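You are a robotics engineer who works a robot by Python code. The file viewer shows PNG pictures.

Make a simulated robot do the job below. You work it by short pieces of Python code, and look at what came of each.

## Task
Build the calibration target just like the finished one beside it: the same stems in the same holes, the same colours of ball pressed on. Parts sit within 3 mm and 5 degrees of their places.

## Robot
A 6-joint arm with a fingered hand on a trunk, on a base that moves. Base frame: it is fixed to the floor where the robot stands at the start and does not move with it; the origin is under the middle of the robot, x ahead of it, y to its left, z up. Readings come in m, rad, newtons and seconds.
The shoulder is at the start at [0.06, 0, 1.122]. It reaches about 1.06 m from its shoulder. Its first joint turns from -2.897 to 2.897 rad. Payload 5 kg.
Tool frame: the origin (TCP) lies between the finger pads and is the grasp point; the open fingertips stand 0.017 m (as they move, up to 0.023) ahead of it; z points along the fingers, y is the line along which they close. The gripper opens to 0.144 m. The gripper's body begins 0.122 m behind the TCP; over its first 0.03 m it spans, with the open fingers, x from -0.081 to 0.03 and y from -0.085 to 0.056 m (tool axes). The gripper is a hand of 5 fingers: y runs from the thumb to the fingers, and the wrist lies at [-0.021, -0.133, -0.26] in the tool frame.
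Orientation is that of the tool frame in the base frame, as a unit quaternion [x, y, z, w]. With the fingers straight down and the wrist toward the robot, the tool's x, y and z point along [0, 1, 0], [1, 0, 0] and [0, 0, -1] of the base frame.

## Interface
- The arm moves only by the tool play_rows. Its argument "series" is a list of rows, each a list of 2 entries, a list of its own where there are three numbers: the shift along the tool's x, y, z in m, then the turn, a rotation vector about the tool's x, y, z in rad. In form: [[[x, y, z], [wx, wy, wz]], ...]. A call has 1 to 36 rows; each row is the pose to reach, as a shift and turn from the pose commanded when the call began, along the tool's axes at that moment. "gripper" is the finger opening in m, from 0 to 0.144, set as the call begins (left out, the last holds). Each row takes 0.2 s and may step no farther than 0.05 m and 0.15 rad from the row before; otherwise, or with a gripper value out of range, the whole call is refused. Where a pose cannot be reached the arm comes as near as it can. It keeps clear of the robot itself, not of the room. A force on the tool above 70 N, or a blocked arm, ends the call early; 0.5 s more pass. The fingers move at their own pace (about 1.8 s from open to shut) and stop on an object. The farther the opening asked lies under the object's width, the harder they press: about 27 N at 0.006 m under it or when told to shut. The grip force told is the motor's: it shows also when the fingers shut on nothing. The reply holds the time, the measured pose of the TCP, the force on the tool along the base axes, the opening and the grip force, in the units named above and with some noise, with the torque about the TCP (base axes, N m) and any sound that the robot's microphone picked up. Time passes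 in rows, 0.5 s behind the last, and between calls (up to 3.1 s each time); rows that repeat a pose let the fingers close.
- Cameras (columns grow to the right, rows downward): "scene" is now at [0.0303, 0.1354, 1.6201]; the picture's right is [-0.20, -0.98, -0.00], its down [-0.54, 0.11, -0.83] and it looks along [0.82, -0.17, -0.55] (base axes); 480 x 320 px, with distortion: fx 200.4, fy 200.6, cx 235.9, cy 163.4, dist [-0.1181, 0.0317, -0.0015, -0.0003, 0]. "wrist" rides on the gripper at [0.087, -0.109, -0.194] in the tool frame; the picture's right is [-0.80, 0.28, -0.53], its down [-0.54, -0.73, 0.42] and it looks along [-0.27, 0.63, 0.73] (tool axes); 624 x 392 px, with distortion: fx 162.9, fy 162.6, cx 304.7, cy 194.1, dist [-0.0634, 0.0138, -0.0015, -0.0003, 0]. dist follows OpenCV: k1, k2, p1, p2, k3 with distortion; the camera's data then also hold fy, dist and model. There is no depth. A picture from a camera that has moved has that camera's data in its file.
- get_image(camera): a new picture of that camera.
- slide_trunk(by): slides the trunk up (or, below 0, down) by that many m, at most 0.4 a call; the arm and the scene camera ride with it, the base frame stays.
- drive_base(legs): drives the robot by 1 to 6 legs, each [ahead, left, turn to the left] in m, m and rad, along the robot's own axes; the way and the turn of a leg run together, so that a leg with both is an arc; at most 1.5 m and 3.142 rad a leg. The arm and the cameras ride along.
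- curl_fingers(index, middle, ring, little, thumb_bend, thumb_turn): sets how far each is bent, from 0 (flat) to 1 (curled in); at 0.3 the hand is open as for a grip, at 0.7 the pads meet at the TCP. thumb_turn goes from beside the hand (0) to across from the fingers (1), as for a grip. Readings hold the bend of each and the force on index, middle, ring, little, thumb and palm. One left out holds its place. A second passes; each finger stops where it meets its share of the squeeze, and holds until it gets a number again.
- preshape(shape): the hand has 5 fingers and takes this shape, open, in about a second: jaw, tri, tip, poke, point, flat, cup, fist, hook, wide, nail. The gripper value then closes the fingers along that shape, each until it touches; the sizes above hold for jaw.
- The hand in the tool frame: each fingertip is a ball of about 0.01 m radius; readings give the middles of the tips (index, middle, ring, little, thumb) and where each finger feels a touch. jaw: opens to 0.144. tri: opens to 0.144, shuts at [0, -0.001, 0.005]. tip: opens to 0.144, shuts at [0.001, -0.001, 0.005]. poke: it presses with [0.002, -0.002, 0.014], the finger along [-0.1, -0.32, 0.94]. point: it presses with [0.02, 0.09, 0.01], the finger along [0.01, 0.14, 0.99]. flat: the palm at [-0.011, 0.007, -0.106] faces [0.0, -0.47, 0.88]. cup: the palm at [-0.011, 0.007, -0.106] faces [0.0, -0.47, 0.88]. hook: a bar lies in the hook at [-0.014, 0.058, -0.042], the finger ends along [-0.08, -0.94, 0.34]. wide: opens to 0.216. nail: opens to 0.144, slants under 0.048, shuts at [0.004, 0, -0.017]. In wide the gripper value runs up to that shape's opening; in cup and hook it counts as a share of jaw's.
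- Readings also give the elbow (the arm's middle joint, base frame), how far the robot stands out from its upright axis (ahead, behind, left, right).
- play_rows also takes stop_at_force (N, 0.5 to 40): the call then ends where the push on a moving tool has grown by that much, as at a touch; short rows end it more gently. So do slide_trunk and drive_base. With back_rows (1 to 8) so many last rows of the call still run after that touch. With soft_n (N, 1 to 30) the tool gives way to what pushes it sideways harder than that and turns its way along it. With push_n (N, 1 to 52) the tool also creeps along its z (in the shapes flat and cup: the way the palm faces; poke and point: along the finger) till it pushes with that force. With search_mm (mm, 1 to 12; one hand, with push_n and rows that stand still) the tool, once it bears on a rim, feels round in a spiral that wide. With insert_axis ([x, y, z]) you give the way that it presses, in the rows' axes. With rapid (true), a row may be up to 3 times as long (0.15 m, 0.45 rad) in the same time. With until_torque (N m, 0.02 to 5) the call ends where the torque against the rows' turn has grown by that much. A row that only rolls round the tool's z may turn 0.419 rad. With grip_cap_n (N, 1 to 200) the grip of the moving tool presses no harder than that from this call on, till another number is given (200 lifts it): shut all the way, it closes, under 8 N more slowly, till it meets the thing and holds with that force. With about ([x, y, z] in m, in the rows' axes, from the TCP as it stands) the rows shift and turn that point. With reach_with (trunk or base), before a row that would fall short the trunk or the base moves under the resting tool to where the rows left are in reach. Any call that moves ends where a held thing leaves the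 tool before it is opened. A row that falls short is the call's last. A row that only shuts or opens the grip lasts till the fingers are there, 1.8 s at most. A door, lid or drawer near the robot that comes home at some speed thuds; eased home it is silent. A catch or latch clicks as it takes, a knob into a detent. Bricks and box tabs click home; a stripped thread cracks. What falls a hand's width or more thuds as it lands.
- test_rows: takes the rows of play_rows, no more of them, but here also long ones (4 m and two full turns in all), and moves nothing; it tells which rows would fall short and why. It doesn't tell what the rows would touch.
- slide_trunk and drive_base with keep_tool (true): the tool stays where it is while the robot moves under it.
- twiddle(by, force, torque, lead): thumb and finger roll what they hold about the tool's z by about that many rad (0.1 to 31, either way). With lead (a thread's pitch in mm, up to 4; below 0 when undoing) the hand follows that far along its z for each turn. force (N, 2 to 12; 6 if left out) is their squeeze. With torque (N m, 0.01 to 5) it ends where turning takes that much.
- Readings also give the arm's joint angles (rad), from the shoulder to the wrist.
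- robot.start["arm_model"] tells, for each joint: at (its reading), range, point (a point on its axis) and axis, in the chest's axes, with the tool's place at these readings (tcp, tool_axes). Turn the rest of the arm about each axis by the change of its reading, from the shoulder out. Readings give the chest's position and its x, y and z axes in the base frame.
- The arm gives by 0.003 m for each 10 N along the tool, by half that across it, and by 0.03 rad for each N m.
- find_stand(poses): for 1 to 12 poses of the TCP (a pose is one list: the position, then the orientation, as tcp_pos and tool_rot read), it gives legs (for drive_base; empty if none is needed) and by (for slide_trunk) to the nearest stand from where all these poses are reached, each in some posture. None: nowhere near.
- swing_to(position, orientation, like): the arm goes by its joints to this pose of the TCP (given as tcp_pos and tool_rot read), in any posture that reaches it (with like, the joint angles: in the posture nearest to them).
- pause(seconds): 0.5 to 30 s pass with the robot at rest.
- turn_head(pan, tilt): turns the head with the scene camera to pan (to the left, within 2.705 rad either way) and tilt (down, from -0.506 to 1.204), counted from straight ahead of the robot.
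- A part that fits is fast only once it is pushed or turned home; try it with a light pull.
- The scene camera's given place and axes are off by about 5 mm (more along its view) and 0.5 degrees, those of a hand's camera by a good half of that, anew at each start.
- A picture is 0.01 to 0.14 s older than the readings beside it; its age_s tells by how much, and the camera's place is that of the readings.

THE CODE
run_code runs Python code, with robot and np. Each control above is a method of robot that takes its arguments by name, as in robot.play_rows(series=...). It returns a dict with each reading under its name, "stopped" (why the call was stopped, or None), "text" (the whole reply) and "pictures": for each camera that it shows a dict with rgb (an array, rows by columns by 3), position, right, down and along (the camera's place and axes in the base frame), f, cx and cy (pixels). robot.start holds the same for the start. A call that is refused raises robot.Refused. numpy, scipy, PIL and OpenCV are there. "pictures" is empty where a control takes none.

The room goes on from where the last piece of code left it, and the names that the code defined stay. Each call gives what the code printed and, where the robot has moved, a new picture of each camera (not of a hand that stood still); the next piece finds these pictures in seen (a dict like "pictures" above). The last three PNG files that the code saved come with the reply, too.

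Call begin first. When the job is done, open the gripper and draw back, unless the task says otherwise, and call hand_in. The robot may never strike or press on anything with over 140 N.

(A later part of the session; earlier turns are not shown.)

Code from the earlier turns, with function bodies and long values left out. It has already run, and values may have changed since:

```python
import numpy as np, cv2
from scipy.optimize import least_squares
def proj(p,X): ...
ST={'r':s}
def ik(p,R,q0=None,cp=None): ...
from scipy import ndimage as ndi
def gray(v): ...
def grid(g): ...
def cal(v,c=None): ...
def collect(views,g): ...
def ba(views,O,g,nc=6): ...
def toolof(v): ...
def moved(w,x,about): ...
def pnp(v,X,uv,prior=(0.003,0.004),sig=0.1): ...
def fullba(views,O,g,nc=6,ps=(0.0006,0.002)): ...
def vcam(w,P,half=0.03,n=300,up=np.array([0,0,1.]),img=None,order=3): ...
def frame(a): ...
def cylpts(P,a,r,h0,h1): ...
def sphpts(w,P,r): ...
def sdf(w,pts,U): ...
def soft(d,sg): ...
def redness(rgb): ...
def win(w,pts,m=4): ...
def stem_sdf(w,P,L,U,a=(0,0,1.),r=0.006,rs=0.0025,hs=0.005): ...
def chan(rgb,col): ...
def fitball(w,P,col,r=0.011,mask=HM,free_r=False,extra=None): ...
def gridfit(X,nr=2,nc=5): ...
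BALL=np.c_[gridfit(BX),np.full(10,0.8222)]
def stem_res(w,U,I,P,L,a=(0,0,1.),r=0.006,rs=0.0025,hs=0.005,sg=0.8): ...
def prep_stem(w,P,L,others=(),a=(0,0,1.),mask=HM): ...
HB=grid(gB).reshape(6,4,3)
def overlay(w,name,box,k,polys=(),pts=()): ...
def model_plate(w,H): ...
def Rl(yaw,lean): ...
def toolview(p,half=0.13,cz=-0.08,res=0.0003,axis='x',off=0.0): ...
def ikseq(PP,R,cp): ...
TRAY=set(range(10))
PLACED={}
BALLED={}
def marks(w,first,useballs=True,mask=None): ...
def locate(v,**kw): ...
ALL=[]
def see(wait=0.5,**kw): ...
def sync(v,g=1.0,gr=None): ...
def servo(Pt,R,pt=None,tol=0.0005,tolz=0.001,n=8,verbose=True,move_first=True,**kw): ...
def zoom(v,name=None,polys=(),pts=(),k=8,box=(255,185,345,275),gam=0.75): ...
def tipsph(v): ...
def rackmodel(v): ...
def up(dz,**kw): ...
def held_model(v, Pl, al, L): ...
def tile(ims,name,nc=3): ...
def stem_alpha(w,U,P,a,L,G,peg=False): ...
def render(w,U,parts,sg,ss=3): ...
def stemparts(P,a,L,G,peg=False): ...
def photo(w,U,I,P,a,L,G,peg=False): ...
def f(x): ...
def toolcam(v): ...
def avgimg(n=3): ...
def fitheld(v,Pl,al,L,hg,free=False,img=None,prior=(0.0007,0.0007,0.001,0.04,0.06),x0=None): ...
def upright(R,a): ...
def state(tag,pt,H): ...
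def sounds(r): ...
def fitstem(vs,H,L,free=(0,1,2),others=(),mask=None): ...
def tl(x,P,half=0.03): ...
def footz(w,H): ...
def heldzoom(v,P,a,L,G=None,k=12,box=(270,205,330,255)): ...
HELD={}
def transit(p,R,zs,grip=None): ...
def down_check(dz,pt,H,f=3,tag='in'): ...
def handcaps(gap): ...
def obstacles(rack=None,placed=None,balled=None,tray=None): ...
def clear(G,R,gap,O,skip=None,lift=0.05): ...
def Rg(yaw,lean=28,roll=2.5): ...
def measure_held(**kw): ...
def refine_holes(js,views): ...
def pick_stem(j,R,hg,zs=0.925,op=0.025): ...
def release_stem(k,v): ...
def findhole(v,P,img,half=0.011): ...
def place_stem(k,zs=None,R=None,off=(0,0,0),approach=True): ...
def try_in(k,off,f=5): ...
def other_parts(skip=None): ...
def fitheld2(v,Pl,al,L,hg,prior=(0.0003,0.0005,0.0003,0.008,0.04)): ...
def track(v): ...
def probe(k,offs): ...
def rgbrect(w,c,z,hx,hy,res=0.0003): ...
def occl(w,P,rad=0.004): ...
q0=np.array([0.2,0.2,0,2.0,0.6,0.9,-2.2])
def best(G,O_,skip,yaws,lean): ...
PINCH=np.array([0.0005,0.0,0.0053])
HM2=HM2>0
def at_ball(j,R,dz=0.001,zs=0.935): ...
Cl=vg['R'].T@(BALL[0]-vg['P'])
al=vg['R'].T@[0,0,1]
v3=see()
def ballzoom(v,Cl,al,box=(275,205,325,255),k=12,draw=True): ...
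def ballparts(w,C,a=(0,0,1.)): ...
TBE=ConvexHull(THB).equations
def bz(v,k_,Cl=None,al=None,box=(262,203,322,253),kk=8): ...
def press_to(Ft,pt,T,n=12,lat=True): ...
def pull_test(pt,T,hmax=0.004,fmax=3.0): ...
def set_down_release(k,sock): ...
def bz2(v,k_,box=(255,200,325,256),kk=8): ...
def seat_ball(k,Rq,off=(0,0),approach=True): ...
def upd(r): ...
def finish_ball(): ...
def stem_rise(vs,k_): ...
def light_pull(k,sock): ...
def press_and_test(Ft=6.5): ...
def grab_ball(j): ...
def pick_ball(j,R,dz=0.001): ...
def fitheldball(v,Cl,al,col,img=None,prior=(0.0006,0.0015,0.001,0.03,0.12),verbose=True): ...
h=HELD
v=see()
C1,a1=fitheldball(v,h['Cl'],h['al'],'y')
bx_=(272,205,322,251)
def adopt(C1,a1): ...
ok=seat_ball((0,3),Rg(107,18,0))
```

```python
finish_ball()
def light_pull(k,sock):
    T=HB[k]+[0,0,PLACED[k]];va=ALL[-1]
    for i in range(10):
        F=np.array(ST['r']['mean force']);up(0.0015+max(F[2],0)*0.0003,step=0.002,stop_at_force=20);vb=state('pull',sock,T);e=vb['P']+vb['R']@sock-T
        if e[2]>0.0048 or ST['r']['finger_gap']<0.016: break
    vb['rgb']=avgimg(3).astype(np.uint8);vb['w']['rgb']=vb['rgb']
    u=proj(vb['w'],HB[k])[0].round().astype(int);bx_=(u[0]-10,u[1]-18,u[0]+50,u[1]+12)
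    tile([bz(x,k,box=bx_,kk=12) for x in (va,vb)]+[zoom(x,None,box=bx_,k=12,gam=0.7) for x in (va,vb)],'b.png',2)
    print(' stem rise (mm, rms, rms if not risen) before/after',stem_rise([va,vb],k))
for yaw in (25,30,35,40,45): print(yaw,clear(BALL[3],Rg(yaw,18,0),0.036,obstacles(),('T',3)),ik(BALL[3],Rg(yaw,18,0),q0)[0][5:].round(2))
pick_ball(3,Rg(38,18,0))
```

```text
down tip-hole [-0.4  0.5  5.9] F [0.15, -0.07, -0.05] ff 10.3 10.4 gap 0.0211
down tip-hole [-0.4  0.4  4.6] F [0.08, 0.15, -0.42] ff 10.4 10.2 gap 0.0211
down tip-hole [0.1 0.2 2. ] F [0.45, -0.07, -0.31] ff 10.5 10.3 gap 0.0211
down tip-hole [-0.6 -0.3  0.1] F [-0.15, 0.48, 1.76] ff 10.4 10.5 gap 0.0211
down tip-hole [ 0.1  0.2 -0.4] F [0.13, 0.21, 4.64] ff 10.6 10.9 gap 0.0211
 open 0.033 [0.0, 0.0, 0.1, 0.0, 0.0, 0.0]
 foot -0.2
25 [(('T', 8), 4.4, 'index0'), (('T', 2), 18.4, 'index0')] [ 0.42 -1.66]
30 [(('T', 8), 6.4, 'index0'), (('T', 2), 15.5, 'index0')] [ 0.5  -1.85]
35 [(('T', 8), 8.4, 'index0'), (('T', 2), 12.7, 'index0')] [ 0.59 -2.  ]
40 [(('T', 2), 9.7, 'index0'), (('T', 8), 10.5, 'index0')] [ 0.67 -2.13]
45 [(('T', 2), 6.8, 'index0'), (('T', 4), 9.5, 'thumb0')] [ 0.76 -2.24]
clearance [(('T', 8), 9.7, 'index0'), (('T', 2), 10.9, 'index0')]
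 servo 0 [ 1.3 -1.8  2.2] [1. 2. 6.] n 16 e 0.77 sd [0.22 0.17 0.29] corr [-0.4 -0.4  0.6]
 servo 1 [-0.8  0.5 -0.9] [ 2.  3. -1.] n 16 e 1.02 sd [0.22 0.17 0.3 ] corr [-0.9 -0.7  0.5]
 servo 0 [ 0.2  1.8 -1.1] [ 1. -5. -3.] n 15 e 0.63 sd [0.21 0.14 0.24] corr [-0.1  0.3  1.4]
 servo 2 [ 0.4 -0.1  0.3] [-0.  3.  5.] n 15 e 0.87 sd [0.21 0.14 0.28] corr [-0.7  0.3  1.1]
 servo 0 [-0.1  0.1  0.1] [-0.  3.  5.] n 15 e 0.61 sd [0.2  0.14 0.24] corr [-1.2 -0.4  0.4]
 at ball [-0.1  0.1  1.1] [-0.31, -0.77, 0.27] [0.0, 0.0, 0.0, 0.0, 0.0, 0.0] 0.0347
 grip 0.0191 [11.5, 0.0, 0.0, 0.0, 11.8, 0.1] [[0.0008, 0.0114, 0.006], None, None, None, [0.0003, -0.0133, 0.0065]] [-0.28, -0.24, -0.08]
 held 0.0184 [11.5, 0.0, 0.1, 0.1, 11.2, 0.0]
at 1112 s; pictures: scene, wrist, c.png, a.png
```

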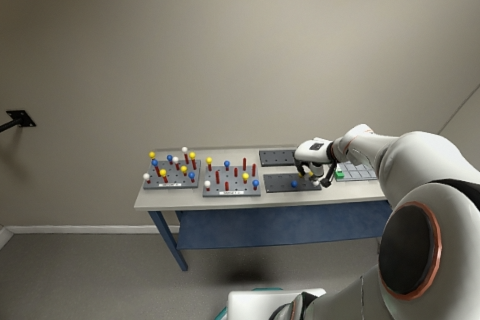

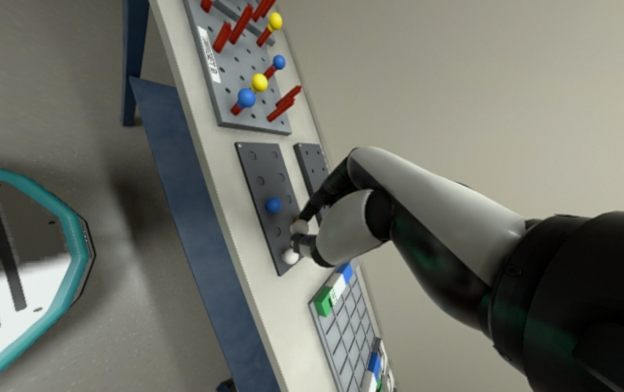

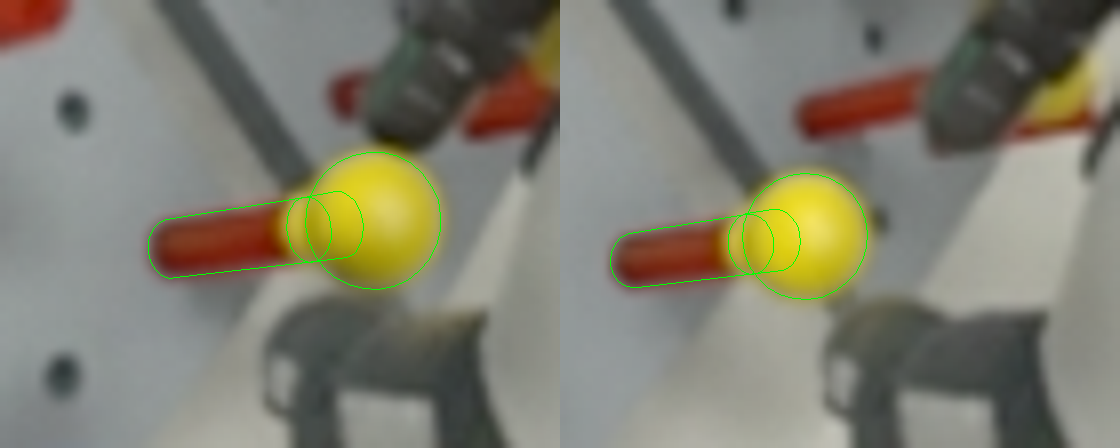

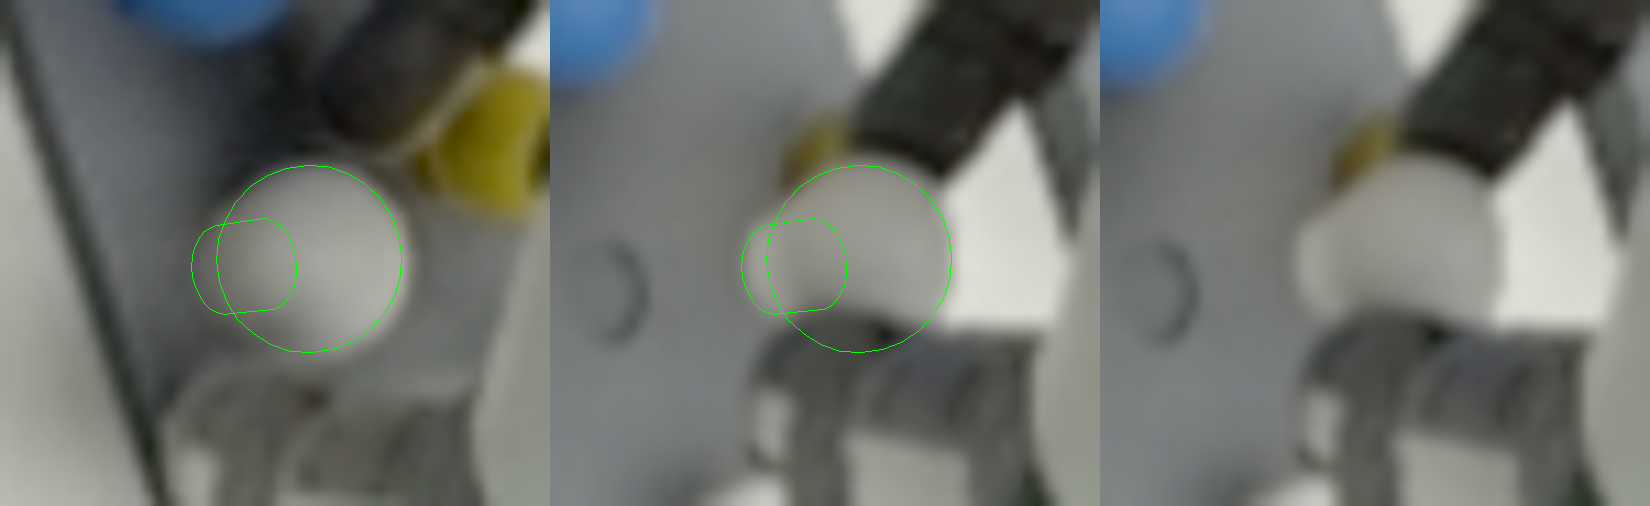

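```python
ok=seat_ball((3,2),Rg(90,18,0),off=(0,-0.0003));print(ok)
if ok: press_and_test()
```

```text
clearance [(('B', (5, 2)), 18.8, 'thumb0'), (('B', (2, 3)), 19.0, 'index0')]
 servo 0 [ 2.1  1.  -2.8] [-2. -2. -4.] n 15 e 1.04 sd [0.11 0.11 0.15] corr [ 0.4 -0.3 -0.9]
 servo 1 [-0.2 -0.4  0.4] [-1. -2. -4.] n 15 e 1.12 sd [0.12 0.13 0.14] corr [-0.1  1.1  0.5]
 servo 0 [-1. -1.  1.] [-2.  0.  1.] n 15 e 1.01 sd [0.11 0.12 0.15] corr [0.3 0.9 0.9]
 servo 1 [ 0.2 -0.1 -0.4] [-2. -0.  1.] n 16 e 0.95 sd [0.1  0.1  0.13] corr [-0.4  0.1 -0.3]
ball tip-hole [ 0.9 -0.4  6.9] F [0.16, -0.13, -0.02] ff 10.9 10.6 gap 0.0187
ball tip-hole [ 0.4 -0.9  5.5] F [0.43, -0.21, 0.23] ff 10.9 10.5 gap 0.0187
ball tip-hole [-0.9 -1.6  4.5] F [0.07, 0.16, -0.21] ff 10.9 10.6 gap 0.0187
ball tip-hole [-1.  -0.9  2.3] F [0.13, -0.41, -0.15] ff 11.0 10.6 gap 0.0187
ball tip-hole [-1.4 -1.2  1.2] F [-0.25, -0.06, -0.08] ff 10.8 10.6 gap 0.0187
ball tip-hole [-0.5 -1.6 -0.5] F [0.18, -0.18, 0.52] ff 11.0 10.8 gap 0.0187
  >> 1130.3 heard: snap
['heard: snap']
ball tip-hole [-0.8 -1.  -1. ] F [0.81, -0.21, 3.58] ff 11.3 11.8 gap 0.0188
True
press tip-hole [-1.  -1.3 -1. ] F [0.5, 0.11, 4.07] ff 11.4 11.6 gap 0.0188
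press tip-hole [-1.4 -1.2 -1. ] F [0.42, 0.51, 5.74] ff 11.7 12.2 gap 0.0188
press tip-hole [-0.8 -0.8 -1.5] F [0.37, 0.21, 8.33] ff 11.8 12.5 gap 0.0188
pull tip-hole [-0.5 -1.4 -0.6] F [0.21, -0.32, 3.18] ff 11.1 11.6 gap 0.0188
pull tip-hole [-0.1 -1.6 -0.1] F [0.01, -0.68, -0.03] ff 10.6 11.2 gap 0.0187
pull tip-hole [-0.3 -2.2  1.3] F [0.24, -0.13, -0.56] ff 10.7 11.0 gap 0.0186
pull tip-hole [ 0.4 -1.2  3.4] F [-0.2, -0.85, -0.09] ff 10.8 11.2 gap 0.0185
pull tip-hole [ 0.2 -0.6  5.4] F [-0.2, -0.5, -0.23] ff 11.2 11.2 gap 0.0192
 stem rise (mm, rms, rms if not risen) before/after [(0, np.float64(5.0), np.float64(5.0)), (6, np.float64(4.8), np.float64(9.4))]
at 1140 s; pictures: scene, wrist, b.png
```

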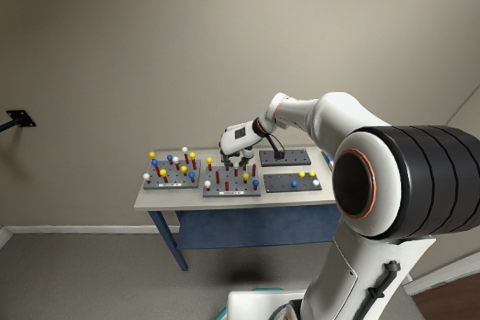

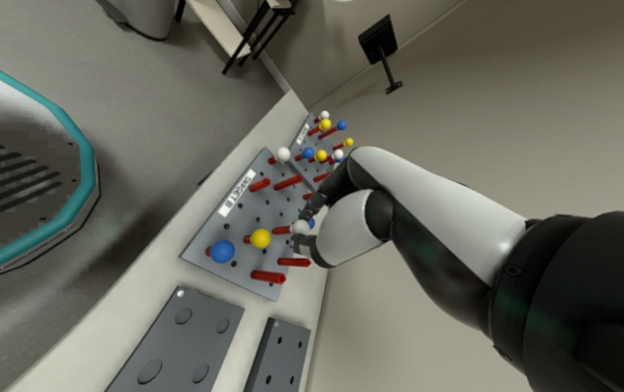

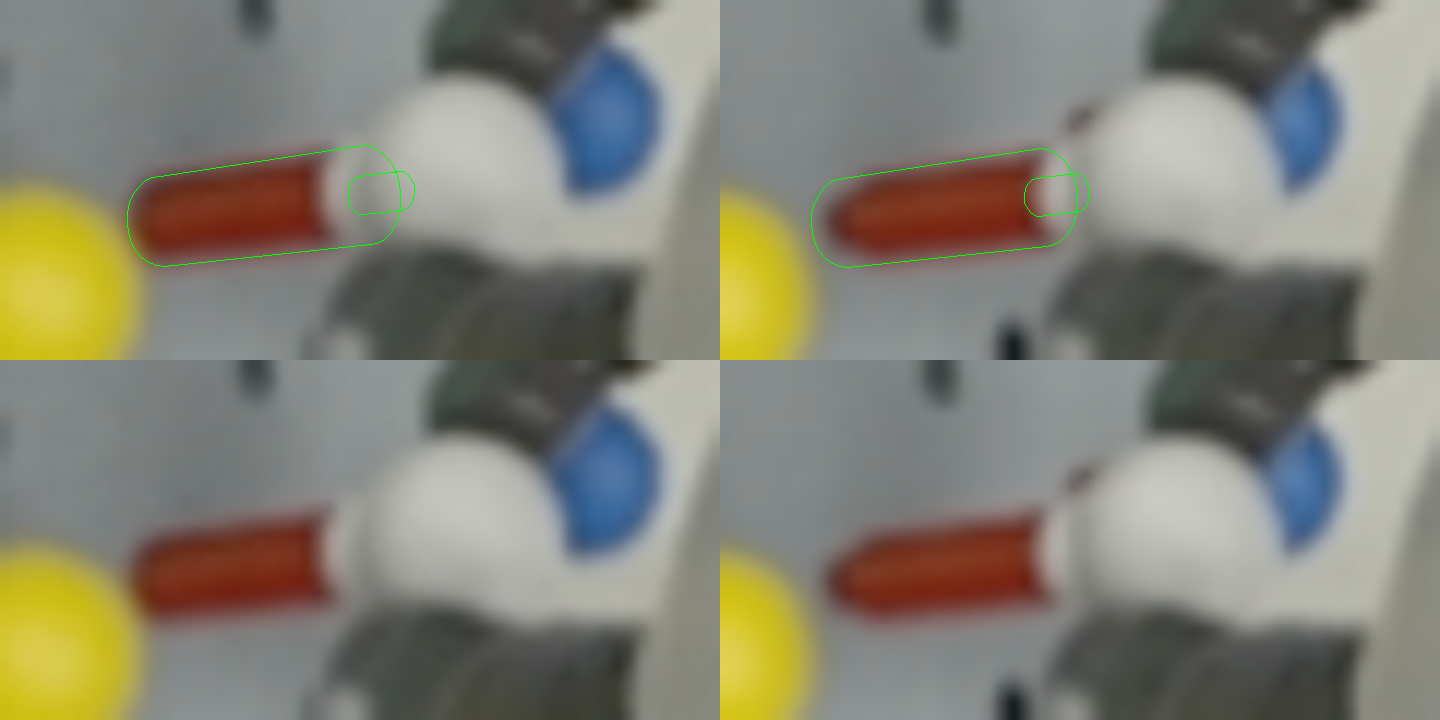

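```python
finish_ball()
for yaw in (25,30,35,40,45): print(yaw,clear(BALL[8],Rg(yaw,18,0),0.036,obstacles(),('T',8)),ik(BALL[8],Rg(yaw,18,0),q0)[0][5:].round(2))
pick_ball(8,Rg(35,18,0))
h=HELD;C1,a1=fitheldball(ALL[-1],h['Cl'],h['al'],'y')
```

```text
down tip-hole [-0.1 -0.5  2.9] F [0.05, -0.02, -0.37] ff 11.8 11.9 gap 0.0198
down tip-hole [-0.6 -1.4  1.2] F [0.1, -0.39, -0.36] ff 11.8 11.7 gap 0.0198
down tip-hole [ 0.2 -0.4 -0.9] F [-0.16, -0.21, 0.69] ff 11.8 12.2 gap 0.0198
down tip-hole [-0.1 -0.4 -1.2] F [0.53, -0.52, 3.57] ff 12.3 12.6 gap 0.0199
 open 0.0321 [0.1, 0.1, 0.0, 0.1, 0.0, 0.1]
 foot 0.6
25 [(('T', 4), 15.3, 'thumb0'), (('T', 9), 19.7, 'thumb0')] [ 0.4  -1.54]
30 [(('T', 4), 13.3, 'thumb0'), (('T', 9), 17.2, 'thumb0')] [ 0.48 -1.75]
35 [(('T', 4), 11.5, 'thumb0'), (('T', 9), 14.7, 'thumb0')] [ 0.56 -1.91]
40 [(('T', 4), 10.1, 'thumb0'), (('T', 9), 12.1, 'thumb0')] [ 0.65 -2.04]
45 [(('T', 4), 9.1, 'thumb0'), (('T', 9), 9.5, 'thumb0')] [ 0.73 -2.16]
clearance [(('T', 4), 11.5, 'thumb0'), (('T', 9), 14.7, 'thumb0')]
 servo 0 [-0.7 -0.6  1. ] [-2.  5.  9.] n 15 e 0.65 sd [0.21 0.11 0.22] corr [0.5 0.1 1.3]
 servo 0 [-2.   0.9  0.8] [-2.  6. -0.] n 14 e 0.62 sd [0.15 0.09 0.22] corr [-1.1 -0.1  0.3]
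 servo 1 [ 0.  -0.6 -0.8] [-1. -3. -1.] n 13 e 0.71 sd [0.18 0.1  0.24] corr [-0.2 -0.9  1.1]
 servo 0 [-0.2 -0.5 -0.6] [ 6. -2. -1.] n 12 e 0.74 sd [0.18 0.1  0.26] corr [-0.2  0.3  0.3]
 at ball [-0.2 -0.5  0.4] [0.14, -0.25, 0.25] [0.0, 0.1, 0.0, 0.0, 0.0, 0.0] 0.0337
 grip 0.0187 [12.0, 0.1, 0.0, 0.1, 11.8, 0.1] [[0.0006, 0.0112, 0.0054], None, None, None, [0.001, -0.0126, 0.0051]] [0.05, -0.16, 0.41]
 held 0.0187 [12.0, 0.0, 0.0, 0.0, 12.0, 0.1]
  ball: shift [-0.28 -0.4   0.36] tilt [ 4.5 -1. ] rms 0.44 sd [0.5  0.46 0.57] [2.1 1.8]
at 1170 s; pictures: scene, wrist, c.png, a.png
```

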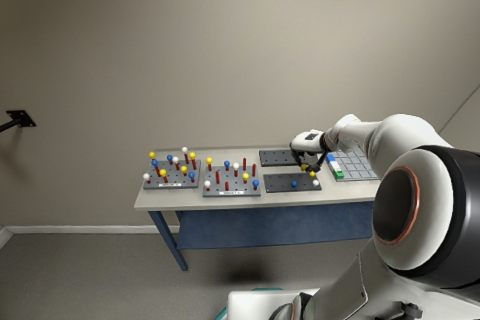

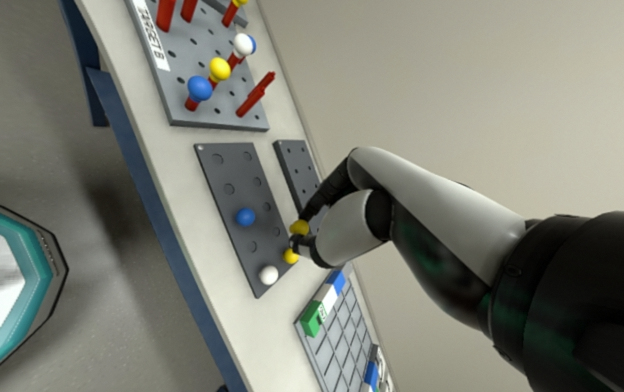

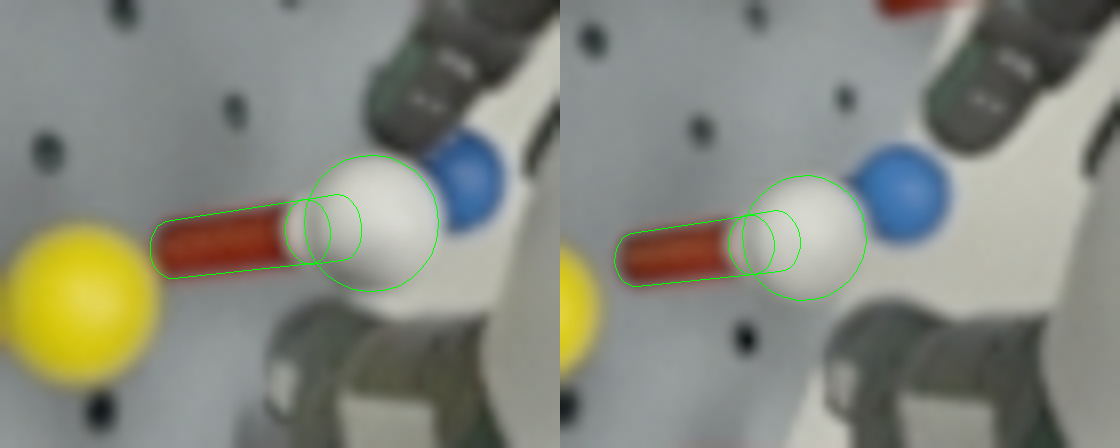

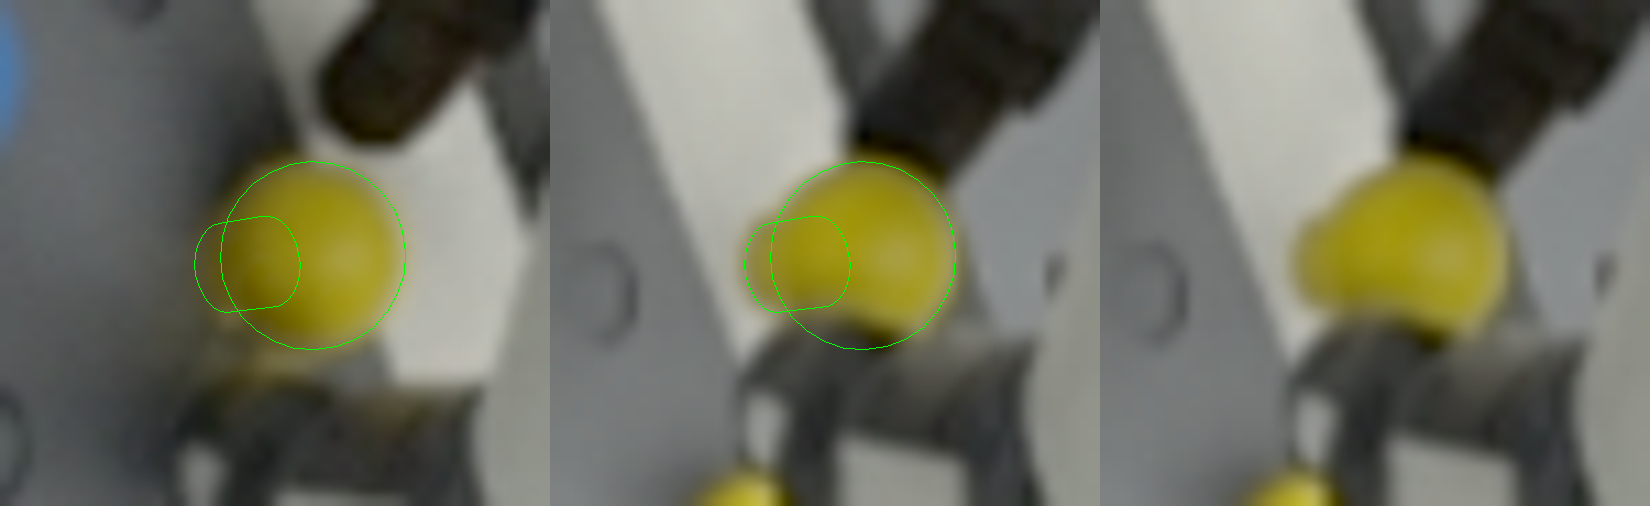

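```python
ok=seat_ball((2,0),Rg(97,18,0));print(ok)
if ok: press_and_test()
```

```text
clearance [(('B', (1, 1)), 23.4, 'index0'), (('B', (0, 0)), 26.3, 'index0')]
 servo 0 [ 2.3 -1.   0.5] [ 5. -7. -2.] n 6 e 0.92 sd [0.37 0.14 0.49] corr [-1.2  1.  -0.2]
 servo 1 [ 0.4 -0.5 -0.2] [-2. -0.  4.] n 5 e 0.42 sd [0.35 0.14 0.48] corr [-0.3  0.1 -1.1]
 servo 0 [-0.6  0.5  0.6] [-4. -2.  3.] n 3 e 0.46 sd [0.47 0.28 0.75] corr [ 1.3  1.1 -0.9]
 servo 2 [ 0.2  0.2 -0.5] [ 3. -0. -3.] n 4 e 0.32 sd [0.4  0.14 0.62] corr [-0.5  0.2 -1.9]
ball tip-hole [1.  0.7 5. ] F [0.12, 0.07, -0.37] ff 11.9 11.9 gap 0.0175
ball tip-hole [1.5 0.2 3.5] F [-0.17, -0.36, -0.19] ff 12.0 11.9 gap 0.0175
ball tip-hole [ 0.4 -0.5  2.9] F [-0.08, -0.29, 0.06] ff 12.5 12.3 gap 0.0181
ball tip-hole [1.3 0.2 0.8] F [0.05, -0.33, 0.27] ff 12.0 11.7 gap 0.0175
ball tip-hole [ 0.6 -0.3 -0.5] F [-0.02, -0.23, 0.73] ff 12.0 12.0 gap 0.0175
  >> 1189.0 heard: snap
['heard: snap']
ball tip-hole [ 0.6  0.4 -1.6] F [0.75, -0.74, 2.82] ff 12.1 12.9 gap 0.0175
True
press tip-hole [ 0.3  0.9 -2.3] F [0.26, -0.59, 7.19] ff 12.2 12.9 gap 0.0166
pull tip-hole [ 0.5  1.1 -1.3] F [0.21, -0.59, 1.76] ff 11.7 12.0 gap 0.0165
pull tip-hole [ 0.2 -0.4  0.7] F [-0.18, 0.21, -0.28] ff 11.5 11.3 gap 0.0163
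pull tip-hole [ 0.3 -0.4  1.1] F [-0.07, 0.41, 0.22] ff 11.8 11.3 gap 0.0162
pull tip-hole [0.2 0.  3.5] F [-0.15, -0.01, 0.08] ff 11.7 11.5 gap 0.0162
pull tip-hole [-0.2  0.6  5.1] F [0.07, 0.54, -0.16] ff 11.8 11.6 gap 0.0162
 stem rise (mm, rms, rms if not risen) before/after [(0, np.float64(13.2), np.float64(13.2)), (2, np.float64(15.1), np.float64(16.4))]
at 1197 s; pictures: scene, wrist, b.png
```

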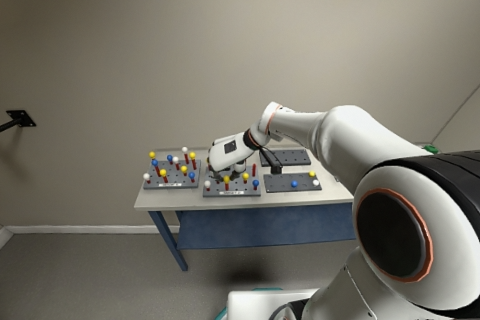

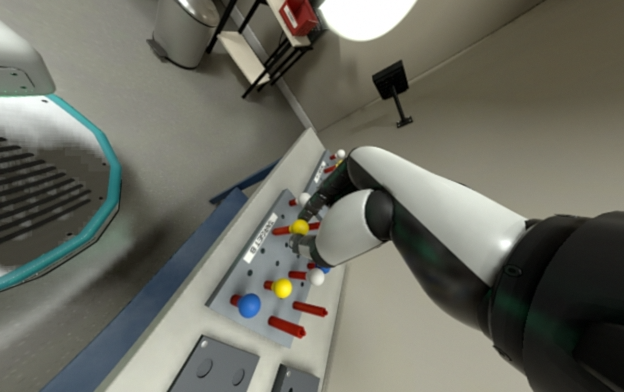

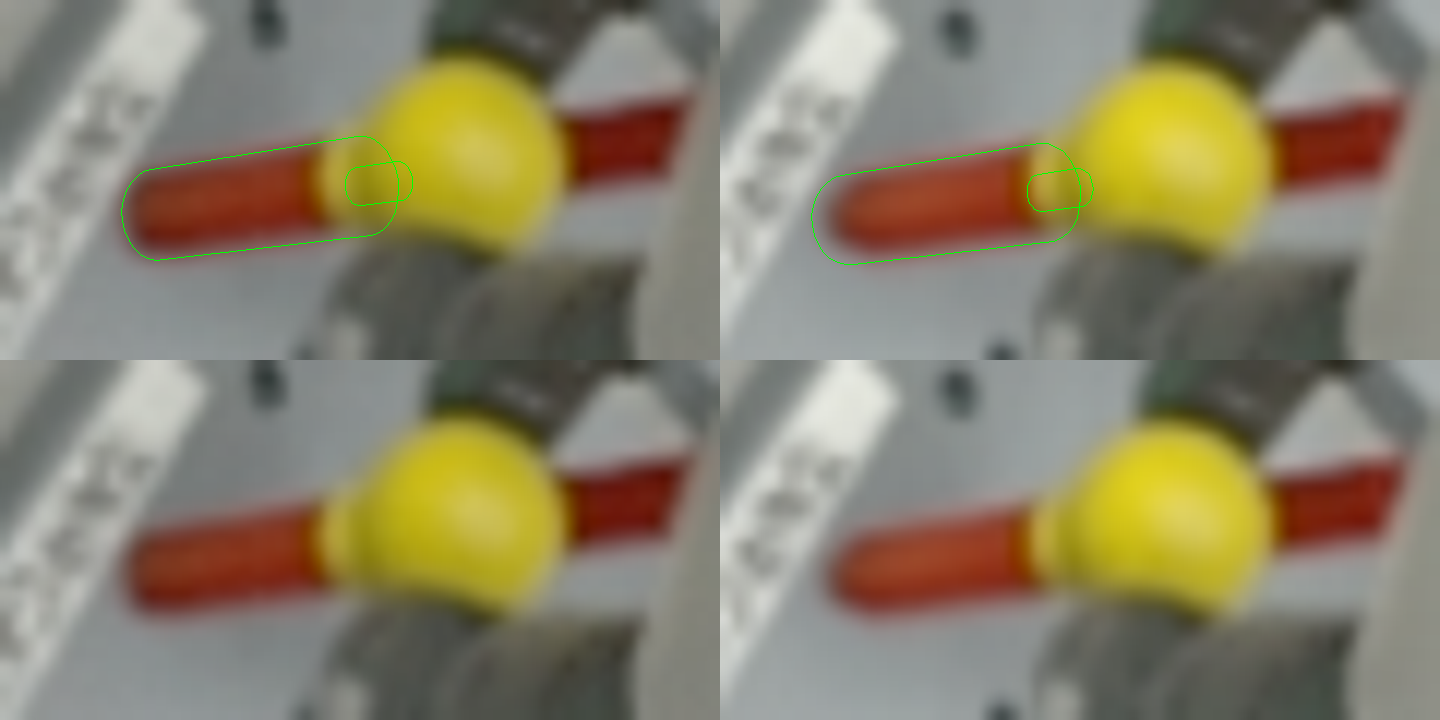

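```python
finish_ball()
_marks=marks
def marks(w,first,useballs=True,mask=None):
    X,U,S=_marks(w,first,useballs,mask);X,U,S=list(X),list(U),list(S)
    if len(X)<12:
        for k_,col in BALLED.items():
            if col=='w': continue
            P=HB[k_]+[0,0,PLACED[k_]+0.016];d=P-w['position'];L=np.linalg.norm(d)
            if d@w['along']<0.5*L or L>0.35: continue
            o_=fitball(w,P,col,r=0.0122,mask=HM2)
            if o_ is not None and o_[2]<0.12: X.append(P);U.append(o_[0]);S.append(0.45)
    return np.array(X).reshape(-1,3),np.array(U).reshape(-1,2),np.array(S)
pick_ball(2,Rg(45,18,0))
h=HELD;C1,a1=fitheldball(ALL[-1],h['Cl'],h['al'],'b')
```

```text
down tip-hole [-0.  -0.2  3.6] F [0.29, 0.2, -0.23] ff 11.7 11.4 gap 0.0162
down tip-hole [-0.3  0.6  1.4] F [0.13, -0.4, 0.03] ff 11.8 11.6 gap 0.0162
down tip-hole [-0.6  0.5 -0.7] F [0.25, 0.1, 0.61] ff 11.8 11.7 gap 0.0162
down tip-hole [ 0.   1.  -1.5] F [0.44, 0.32, 5.63] ff 12.3 12.5 gap 0.0162
 open 0.0342 [0.1, 0.0, 0.0, 0.1, 0.0, 0.0]
 foot -0.7
clearance [(('T', 4), 48.6, 'thumb0'), (('T', 9), 76.1, 'thumb0')]
 servo 0 [-4.  -0.4 -0.3] [ 2.  3. -1.] n 11 e 0.61 sd [0.28 0.21 0.36] corr [ 1.  -0.6  1.1]
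 servo 1 [ 0.2 -0.2  0.3] [ 1.  3. -3.] n 11 e 0.89 sd [0.29 0.21 0.38] corr [ 0.6  0.9 -0.2]
 servo 0 [-1.4 -0.5  1.3] [ 0.  3. -2.] n 9 e 0.41 sd [0.38 0.28 0.54] corr [-1.1 -0.4  1.1]
 servo 1 [ 0.7 -0.3  0.8] [-1. -2.  3.] n 9 e 0.63 sd [0.39 0.28 0.51] corr [-1.9 -1.2  1. ]
STOPPED stopped in row 2: the force on the tool changed by as much as was asked; the commanded pose now lies on the row's line, as far along as the tool got
 at ball [0.9 0.1 0.4] [0.49, 0.26, 1.6] [0.1, 0.0, 0.0, 0.1, 1.6, 0.0] 0.0352
Traceback (most recent call last):
  File "code105", line 14, in <module>
    pick_ball(2,Rg(45,18,0))
    ~~~~~~~~~^^^^^^^^^^^^^^^
  File "code96", line 16, in pick_ball
    v=at_ball(j,R,dz=dz,zs=0.95);grab_ball(j)
                                 ~~~~~~~~~^^^
  File "code96", line 4, in grab_ball
    assert np.linalg.norm(e[:2])<0.0012 and -0.001<e[2]<0.0018 and max(ST['r']['finger forces'])<0.6,e
           ^^^^^^^^^^^^^^^^^^^^^^^^^^^^^^^^^^^^^^^^^^^^^^^^^^^^^^^^^^^^^^^^^^^^^^^^^^^^^^^^^^^^^^^^^
AssertionError: [0.0009 0.0001 0.0004]
at 1221 s; pictures: scene, wrist, c.png
```

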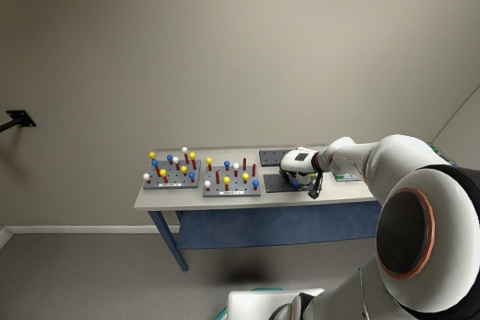

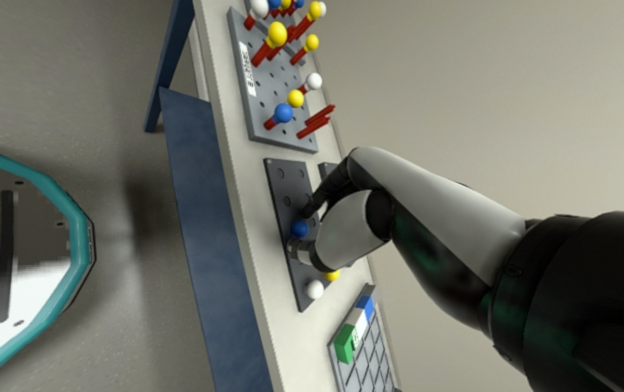

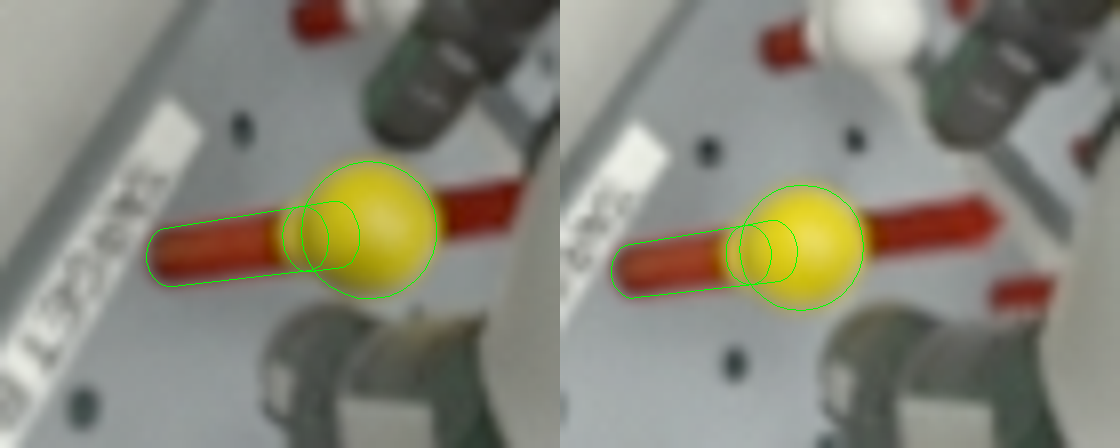

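```python
R=Rg(45,18,0)
up(0.003,step=0.002);v=see();sync(v,0.7,0.3)
v=servo(BALL[2]+[0,0,0.0012],R,stop_at_force=3,tol=0.0006,tolz=0.0005,n=12);print(ST['r']['finger forces'],(v['P']+v['R']@PINCH-BALL[2])*1000)
grab_ball(2)
h=HELD;C1,a1=fitheldball(ALL[-1],h['Cl'],h['al'],'b')
```

```text
servo 0 [1.  0.5 1.1] [-1. -3.  3.] n 9 e 0.94 sd [0.41 0.32 0.54] corr [-0.1 -0.3  0.8]
 servo 2 [ 0.2 -0.4  0.2] [-1. -2. -8.] n 9 e 0.62 sd [0.39 0.27 0.47] corr [-2.1  0.8  1.6]
[0.0, 0.1, 0.0, 0.1, 0.0, 0.0] [ 0.198  -0.4302  1.3657]
 grip 0.0181 [11.0, 0.1, 0.0, 0.0, 11.1, 0.0] [[0.0009, 0.0114, 0.005], None, None, None, [0.0007, -0.0133, 0.0045]] [-0.12, -0.15, 0.37]
 held 0.0181 [10.8, 0.0, 0.1, 0.0, 10.8, 0.1]
  ball: shift [-0.31  1.24 -0.2 ] tilt [1.6 2.8] rms 0.58 sd [0.5  0.47 0.58] [1.6 1.8]
at 1233 s; pictures: scene, wrist, a.png
```

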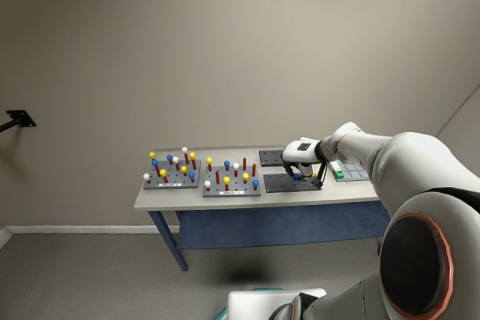

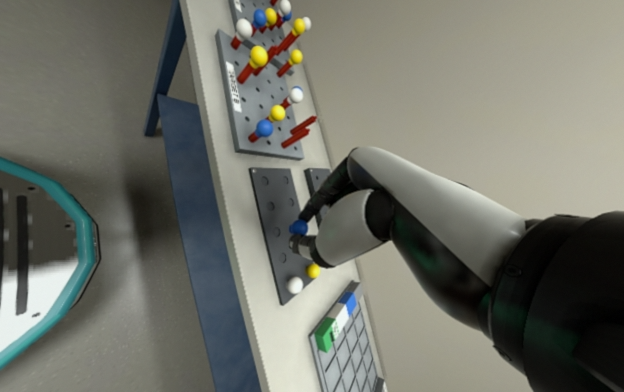

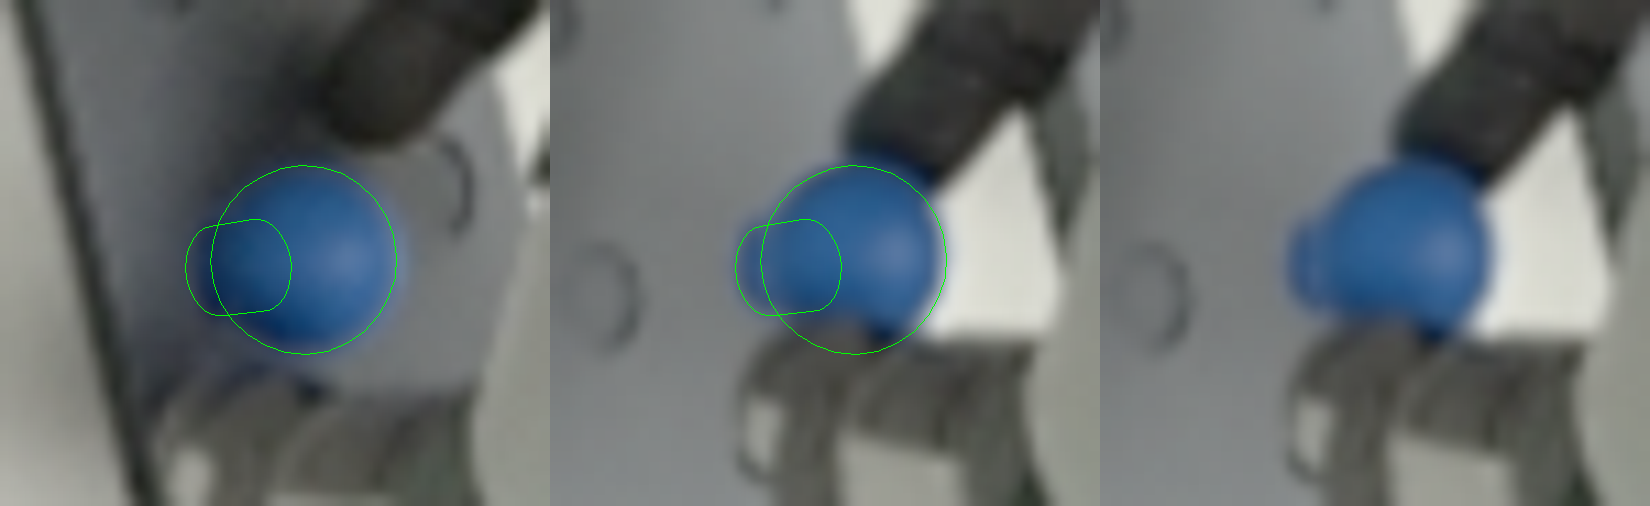

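```python
adopt((C1+h['Cl'])/2+np.array([0,0.0003,0]),(a1+h['al'])/2)
ok=seat_ball((1,1),Rg(98,18,0));print(ok)
if ok: press_and_test()
```

```text
clearance [(('B', (2, 0)), 23.0, 'thumb0'), (('B', (0, 0)), 30.7, 'index0')]
 servo 0 [ 3.4  0.4 -3.3] [ 0.  3. -4.] n 14 e 0.86 sd [0.24 0.12 0.29] corr [ 0.2  0.5 -0.9]
 servo 1 [ 0.6 -0.3 -1.1] [-2. -3. -0.] n 14 e 0.85 sd [0.29 0.13 0.31] corr [-0.6  0.1 -1.6]
 servo 0 [0.3 0.3 0.7] [-1. -3.  1.] n 14 e 1.12 sd [0.25 0.12 0.31] corr [ 0.2  1.1 -2.3]
ball tip-hole [ 0.1 -0.   7.3] F [-0.14, -0.11, -0.27] ff 10.9 10.7 gap 0.0181
ball tip-hole [-0.3 -0.4  5.5] F [0.06, -0.07, -0.34] ff 10.9 10.6 gap 0.0181
ball tip-hole [-0.5 -0.6  3.6] F [0.06, 0.29, -0.2] ff 10.7 10.6 gap 0.0181
ball tip-hole [0.2 0.1 1.7] F [0.11, -0.16, -0.42] ff 10.7 10.8 gap 0.0181
ball tip-hole [ 0.7 -0.3  0.5] F [-0.13, -0.17, -0.19] ff 10.8 10.6 gap 0.0181
ball tip-hole [ 0.1  0.1 -1.5] F [-0.15, 0.0, 0.19] ff 10.7 10.6 gap 0.0181
ball tip-hole [-0.2  0.6 -1.8] F [-0.35, -0.03, 1.85] ff 10.9 11.3 gap 0.0181
  >> 1249.6 heard: snap
['heard: snap']
ball tip-hole [ 0.5  0.2 -2.5] F [0.02, -0.47, 3.69] ff 11.1 12.0 gap 0.0181
True
press tip-hole [ 0.   0.2 -2.5] F [0.27, -0.3, 6.22] ff 11.7 12.6 gap 0.0181
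press tip-hole [ 0.2  0.3 -2.8] F [0.15, 0.0, 8.47] ff 11.8 12.5 gap 0.0181
pull tip-hole [ 0.1  0.6 -2.1] F [0.13, -0.65, 2.59] ff 11.1 12.3 gap 0.0181
pull tip-hole [-1.3  0.2 -1.7] F [0.35, -0.67, 0.91] ff 10.9 12.0 gap 0.0181
pull tip-hole [-0.7 -0.6  0.4] F [0.43, -0.47, -0.57] ff 10.7 11.5 gap 0.0181
pull tip-hole [-0.9  0.1  1.6] F [0.35, -0.54, -0.21] ff 11.7 12.2 gap 0.0193
pull tip-hole [-0.1  0.4  3.6] F [-0.16, 0.3, -0.94] ff 11.7 12.1 gap 0.0197
pull tip-hole [-0.1  0.   4.4] F [0.43, -0.55, -0.76] ff 11.7 12.0 gap 0.0197
pull tip-hole [0.4 0.2 6.3] F [0.16, -0.12, -0.44] ff 11.4 11.5 gap 0.0195
 stem rise (mm, rms, rms if not risen) before/after [None, None]
at 1261 s; pictures: scene, wrist, b.png
```

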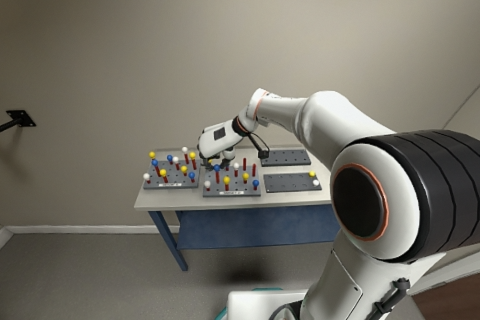

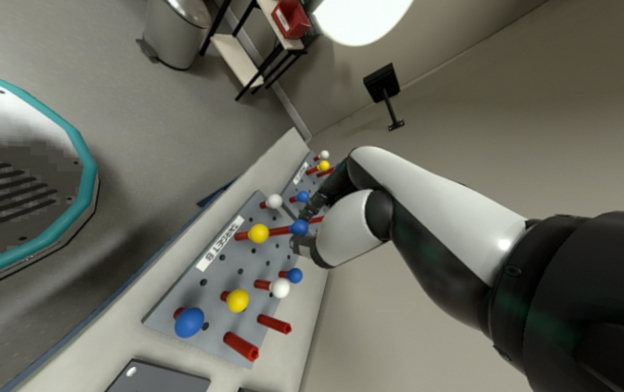

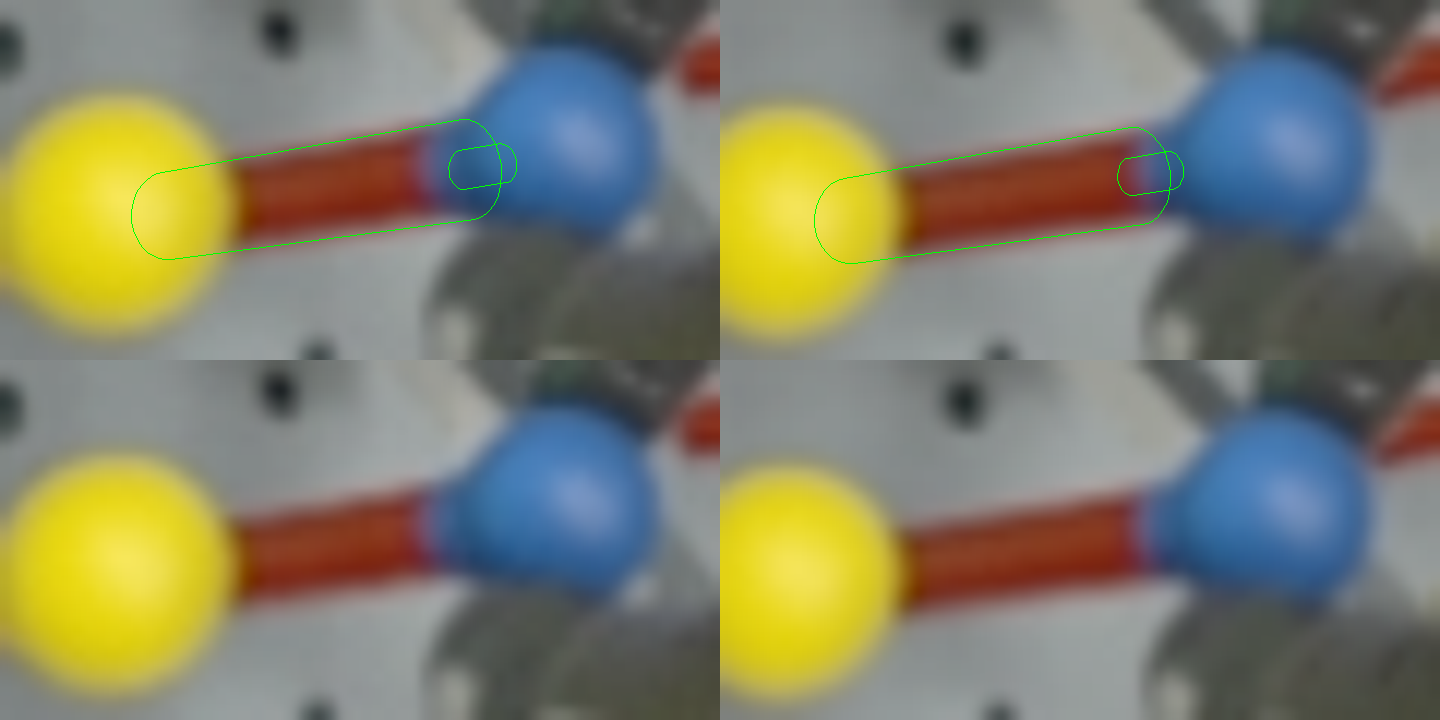

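```python
print(HELD['k'], sorted(BALLED), TRAY)
v=state('now',HELD['sock'],HB[1,1]+[0,0,0.06])
assert HELD['k']==(1,1) and (1,1) not in BALLED and ST['r']['finger forces'][0]>5
def footz(w,H):
    try:
        d=H-w['position'];d[2]=0;d/=np.linalg.norm(d);s_=np.cross(d,[0,0,1.]);zs=np.arange(-0.008,0.0081,0.0002);pr=0
        g=w['rgb'][...,1].astype(float)
        for a in (-0.3,0,0.3):
            uv=proj(w,H+0.006*(-d*np.cos(a)+s_*np.sin(a))+zs[:,None]*[0,0,1.]);pr=pr+ndi.map_coordinates(g,[uv[:,1],uv[:,0]],order=3)
        mid=(pr[:8].mean()+pr[-15:].mean())/2;i=np.argmax(pr<mid);return round(float(1000*np.interp(mid,pr[i-1:i+1][::-1],zs[i-1:i+1][::-1])),1)
    except ValueError: return None
finish_ball()
for yaw in (45,55,65,75): print(yaw,clear(BALL[4],Rg(yaw,18,0),0.036,obstacles(),('T',4)),ik(BALL[4],Rg(yaw,18,0),q0)[0][5:].round(2))
```

```text
(1, 1) [(0, 0), (0, 3), (2, 0), (2, 3), (3, 2), (4, 1), (5, 0)] {4, 9}
now tip-hole [0.3 0.2 6.3] F [-0.07, -0.55, -0.03] ff 11.4 11.6 gap 0.0195
down tip-hole [ 0.3 -0.2  5.1] F [0.04, -0.36, -0.47] ff 11.3 11.5 gap 0.0194
down tip-hole [ 0.5 -0.7  3.2] F [0.34, 0.08, 0.0] ff 11.5 11.4 gap 0.0194
down tip-hole [-0.6  0.4  1. ] F [0.28, -0.07, -0.38] ff 11.1 11.7 gap 0.0198
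down tip-hole [-0.5 -0.7 -0.9] F [0.12, -0.29, -0.29] ff 11.1 11.4 gap 0.0198
down tip-hole [ 0.3 -0.9 -2.3] F [-0.11, -0.08, 1.89] ff 11.4 11.7 gap 0.0198
down tip-hole [ 0.8 -0.8 -3. ] F [-0.06, -0.02, 6.44] ff 12.1 12.0 gap 0.0199
 open 0.0307 [0.0, 0.0, 0.0, 0.0, 0.1, 0.0]
 foot 0.5
45 [(('T', 9), 12.8, 'index0'), (('B', (5, 0)), 171.7, 'index2')] [ 0.84 -2.32]
55 [(('T', 9), 17.5, 'index0'), (('B', (5, 0)), 169.7, 'index2')] [ 1.01 -2.51]
65 [(('T', 9), 22.3, 'index0'), (('B', (5, 0)), 168.7, 'index2')] [ 1.16 -2.67]
75 [(('T', 9), 27.0, 'index0'), (('B', (5, 0)), 168.5, 'index1')] [ 1.32 -2.82]
at 1274 s; pictures: scene, wrist, c.png
```

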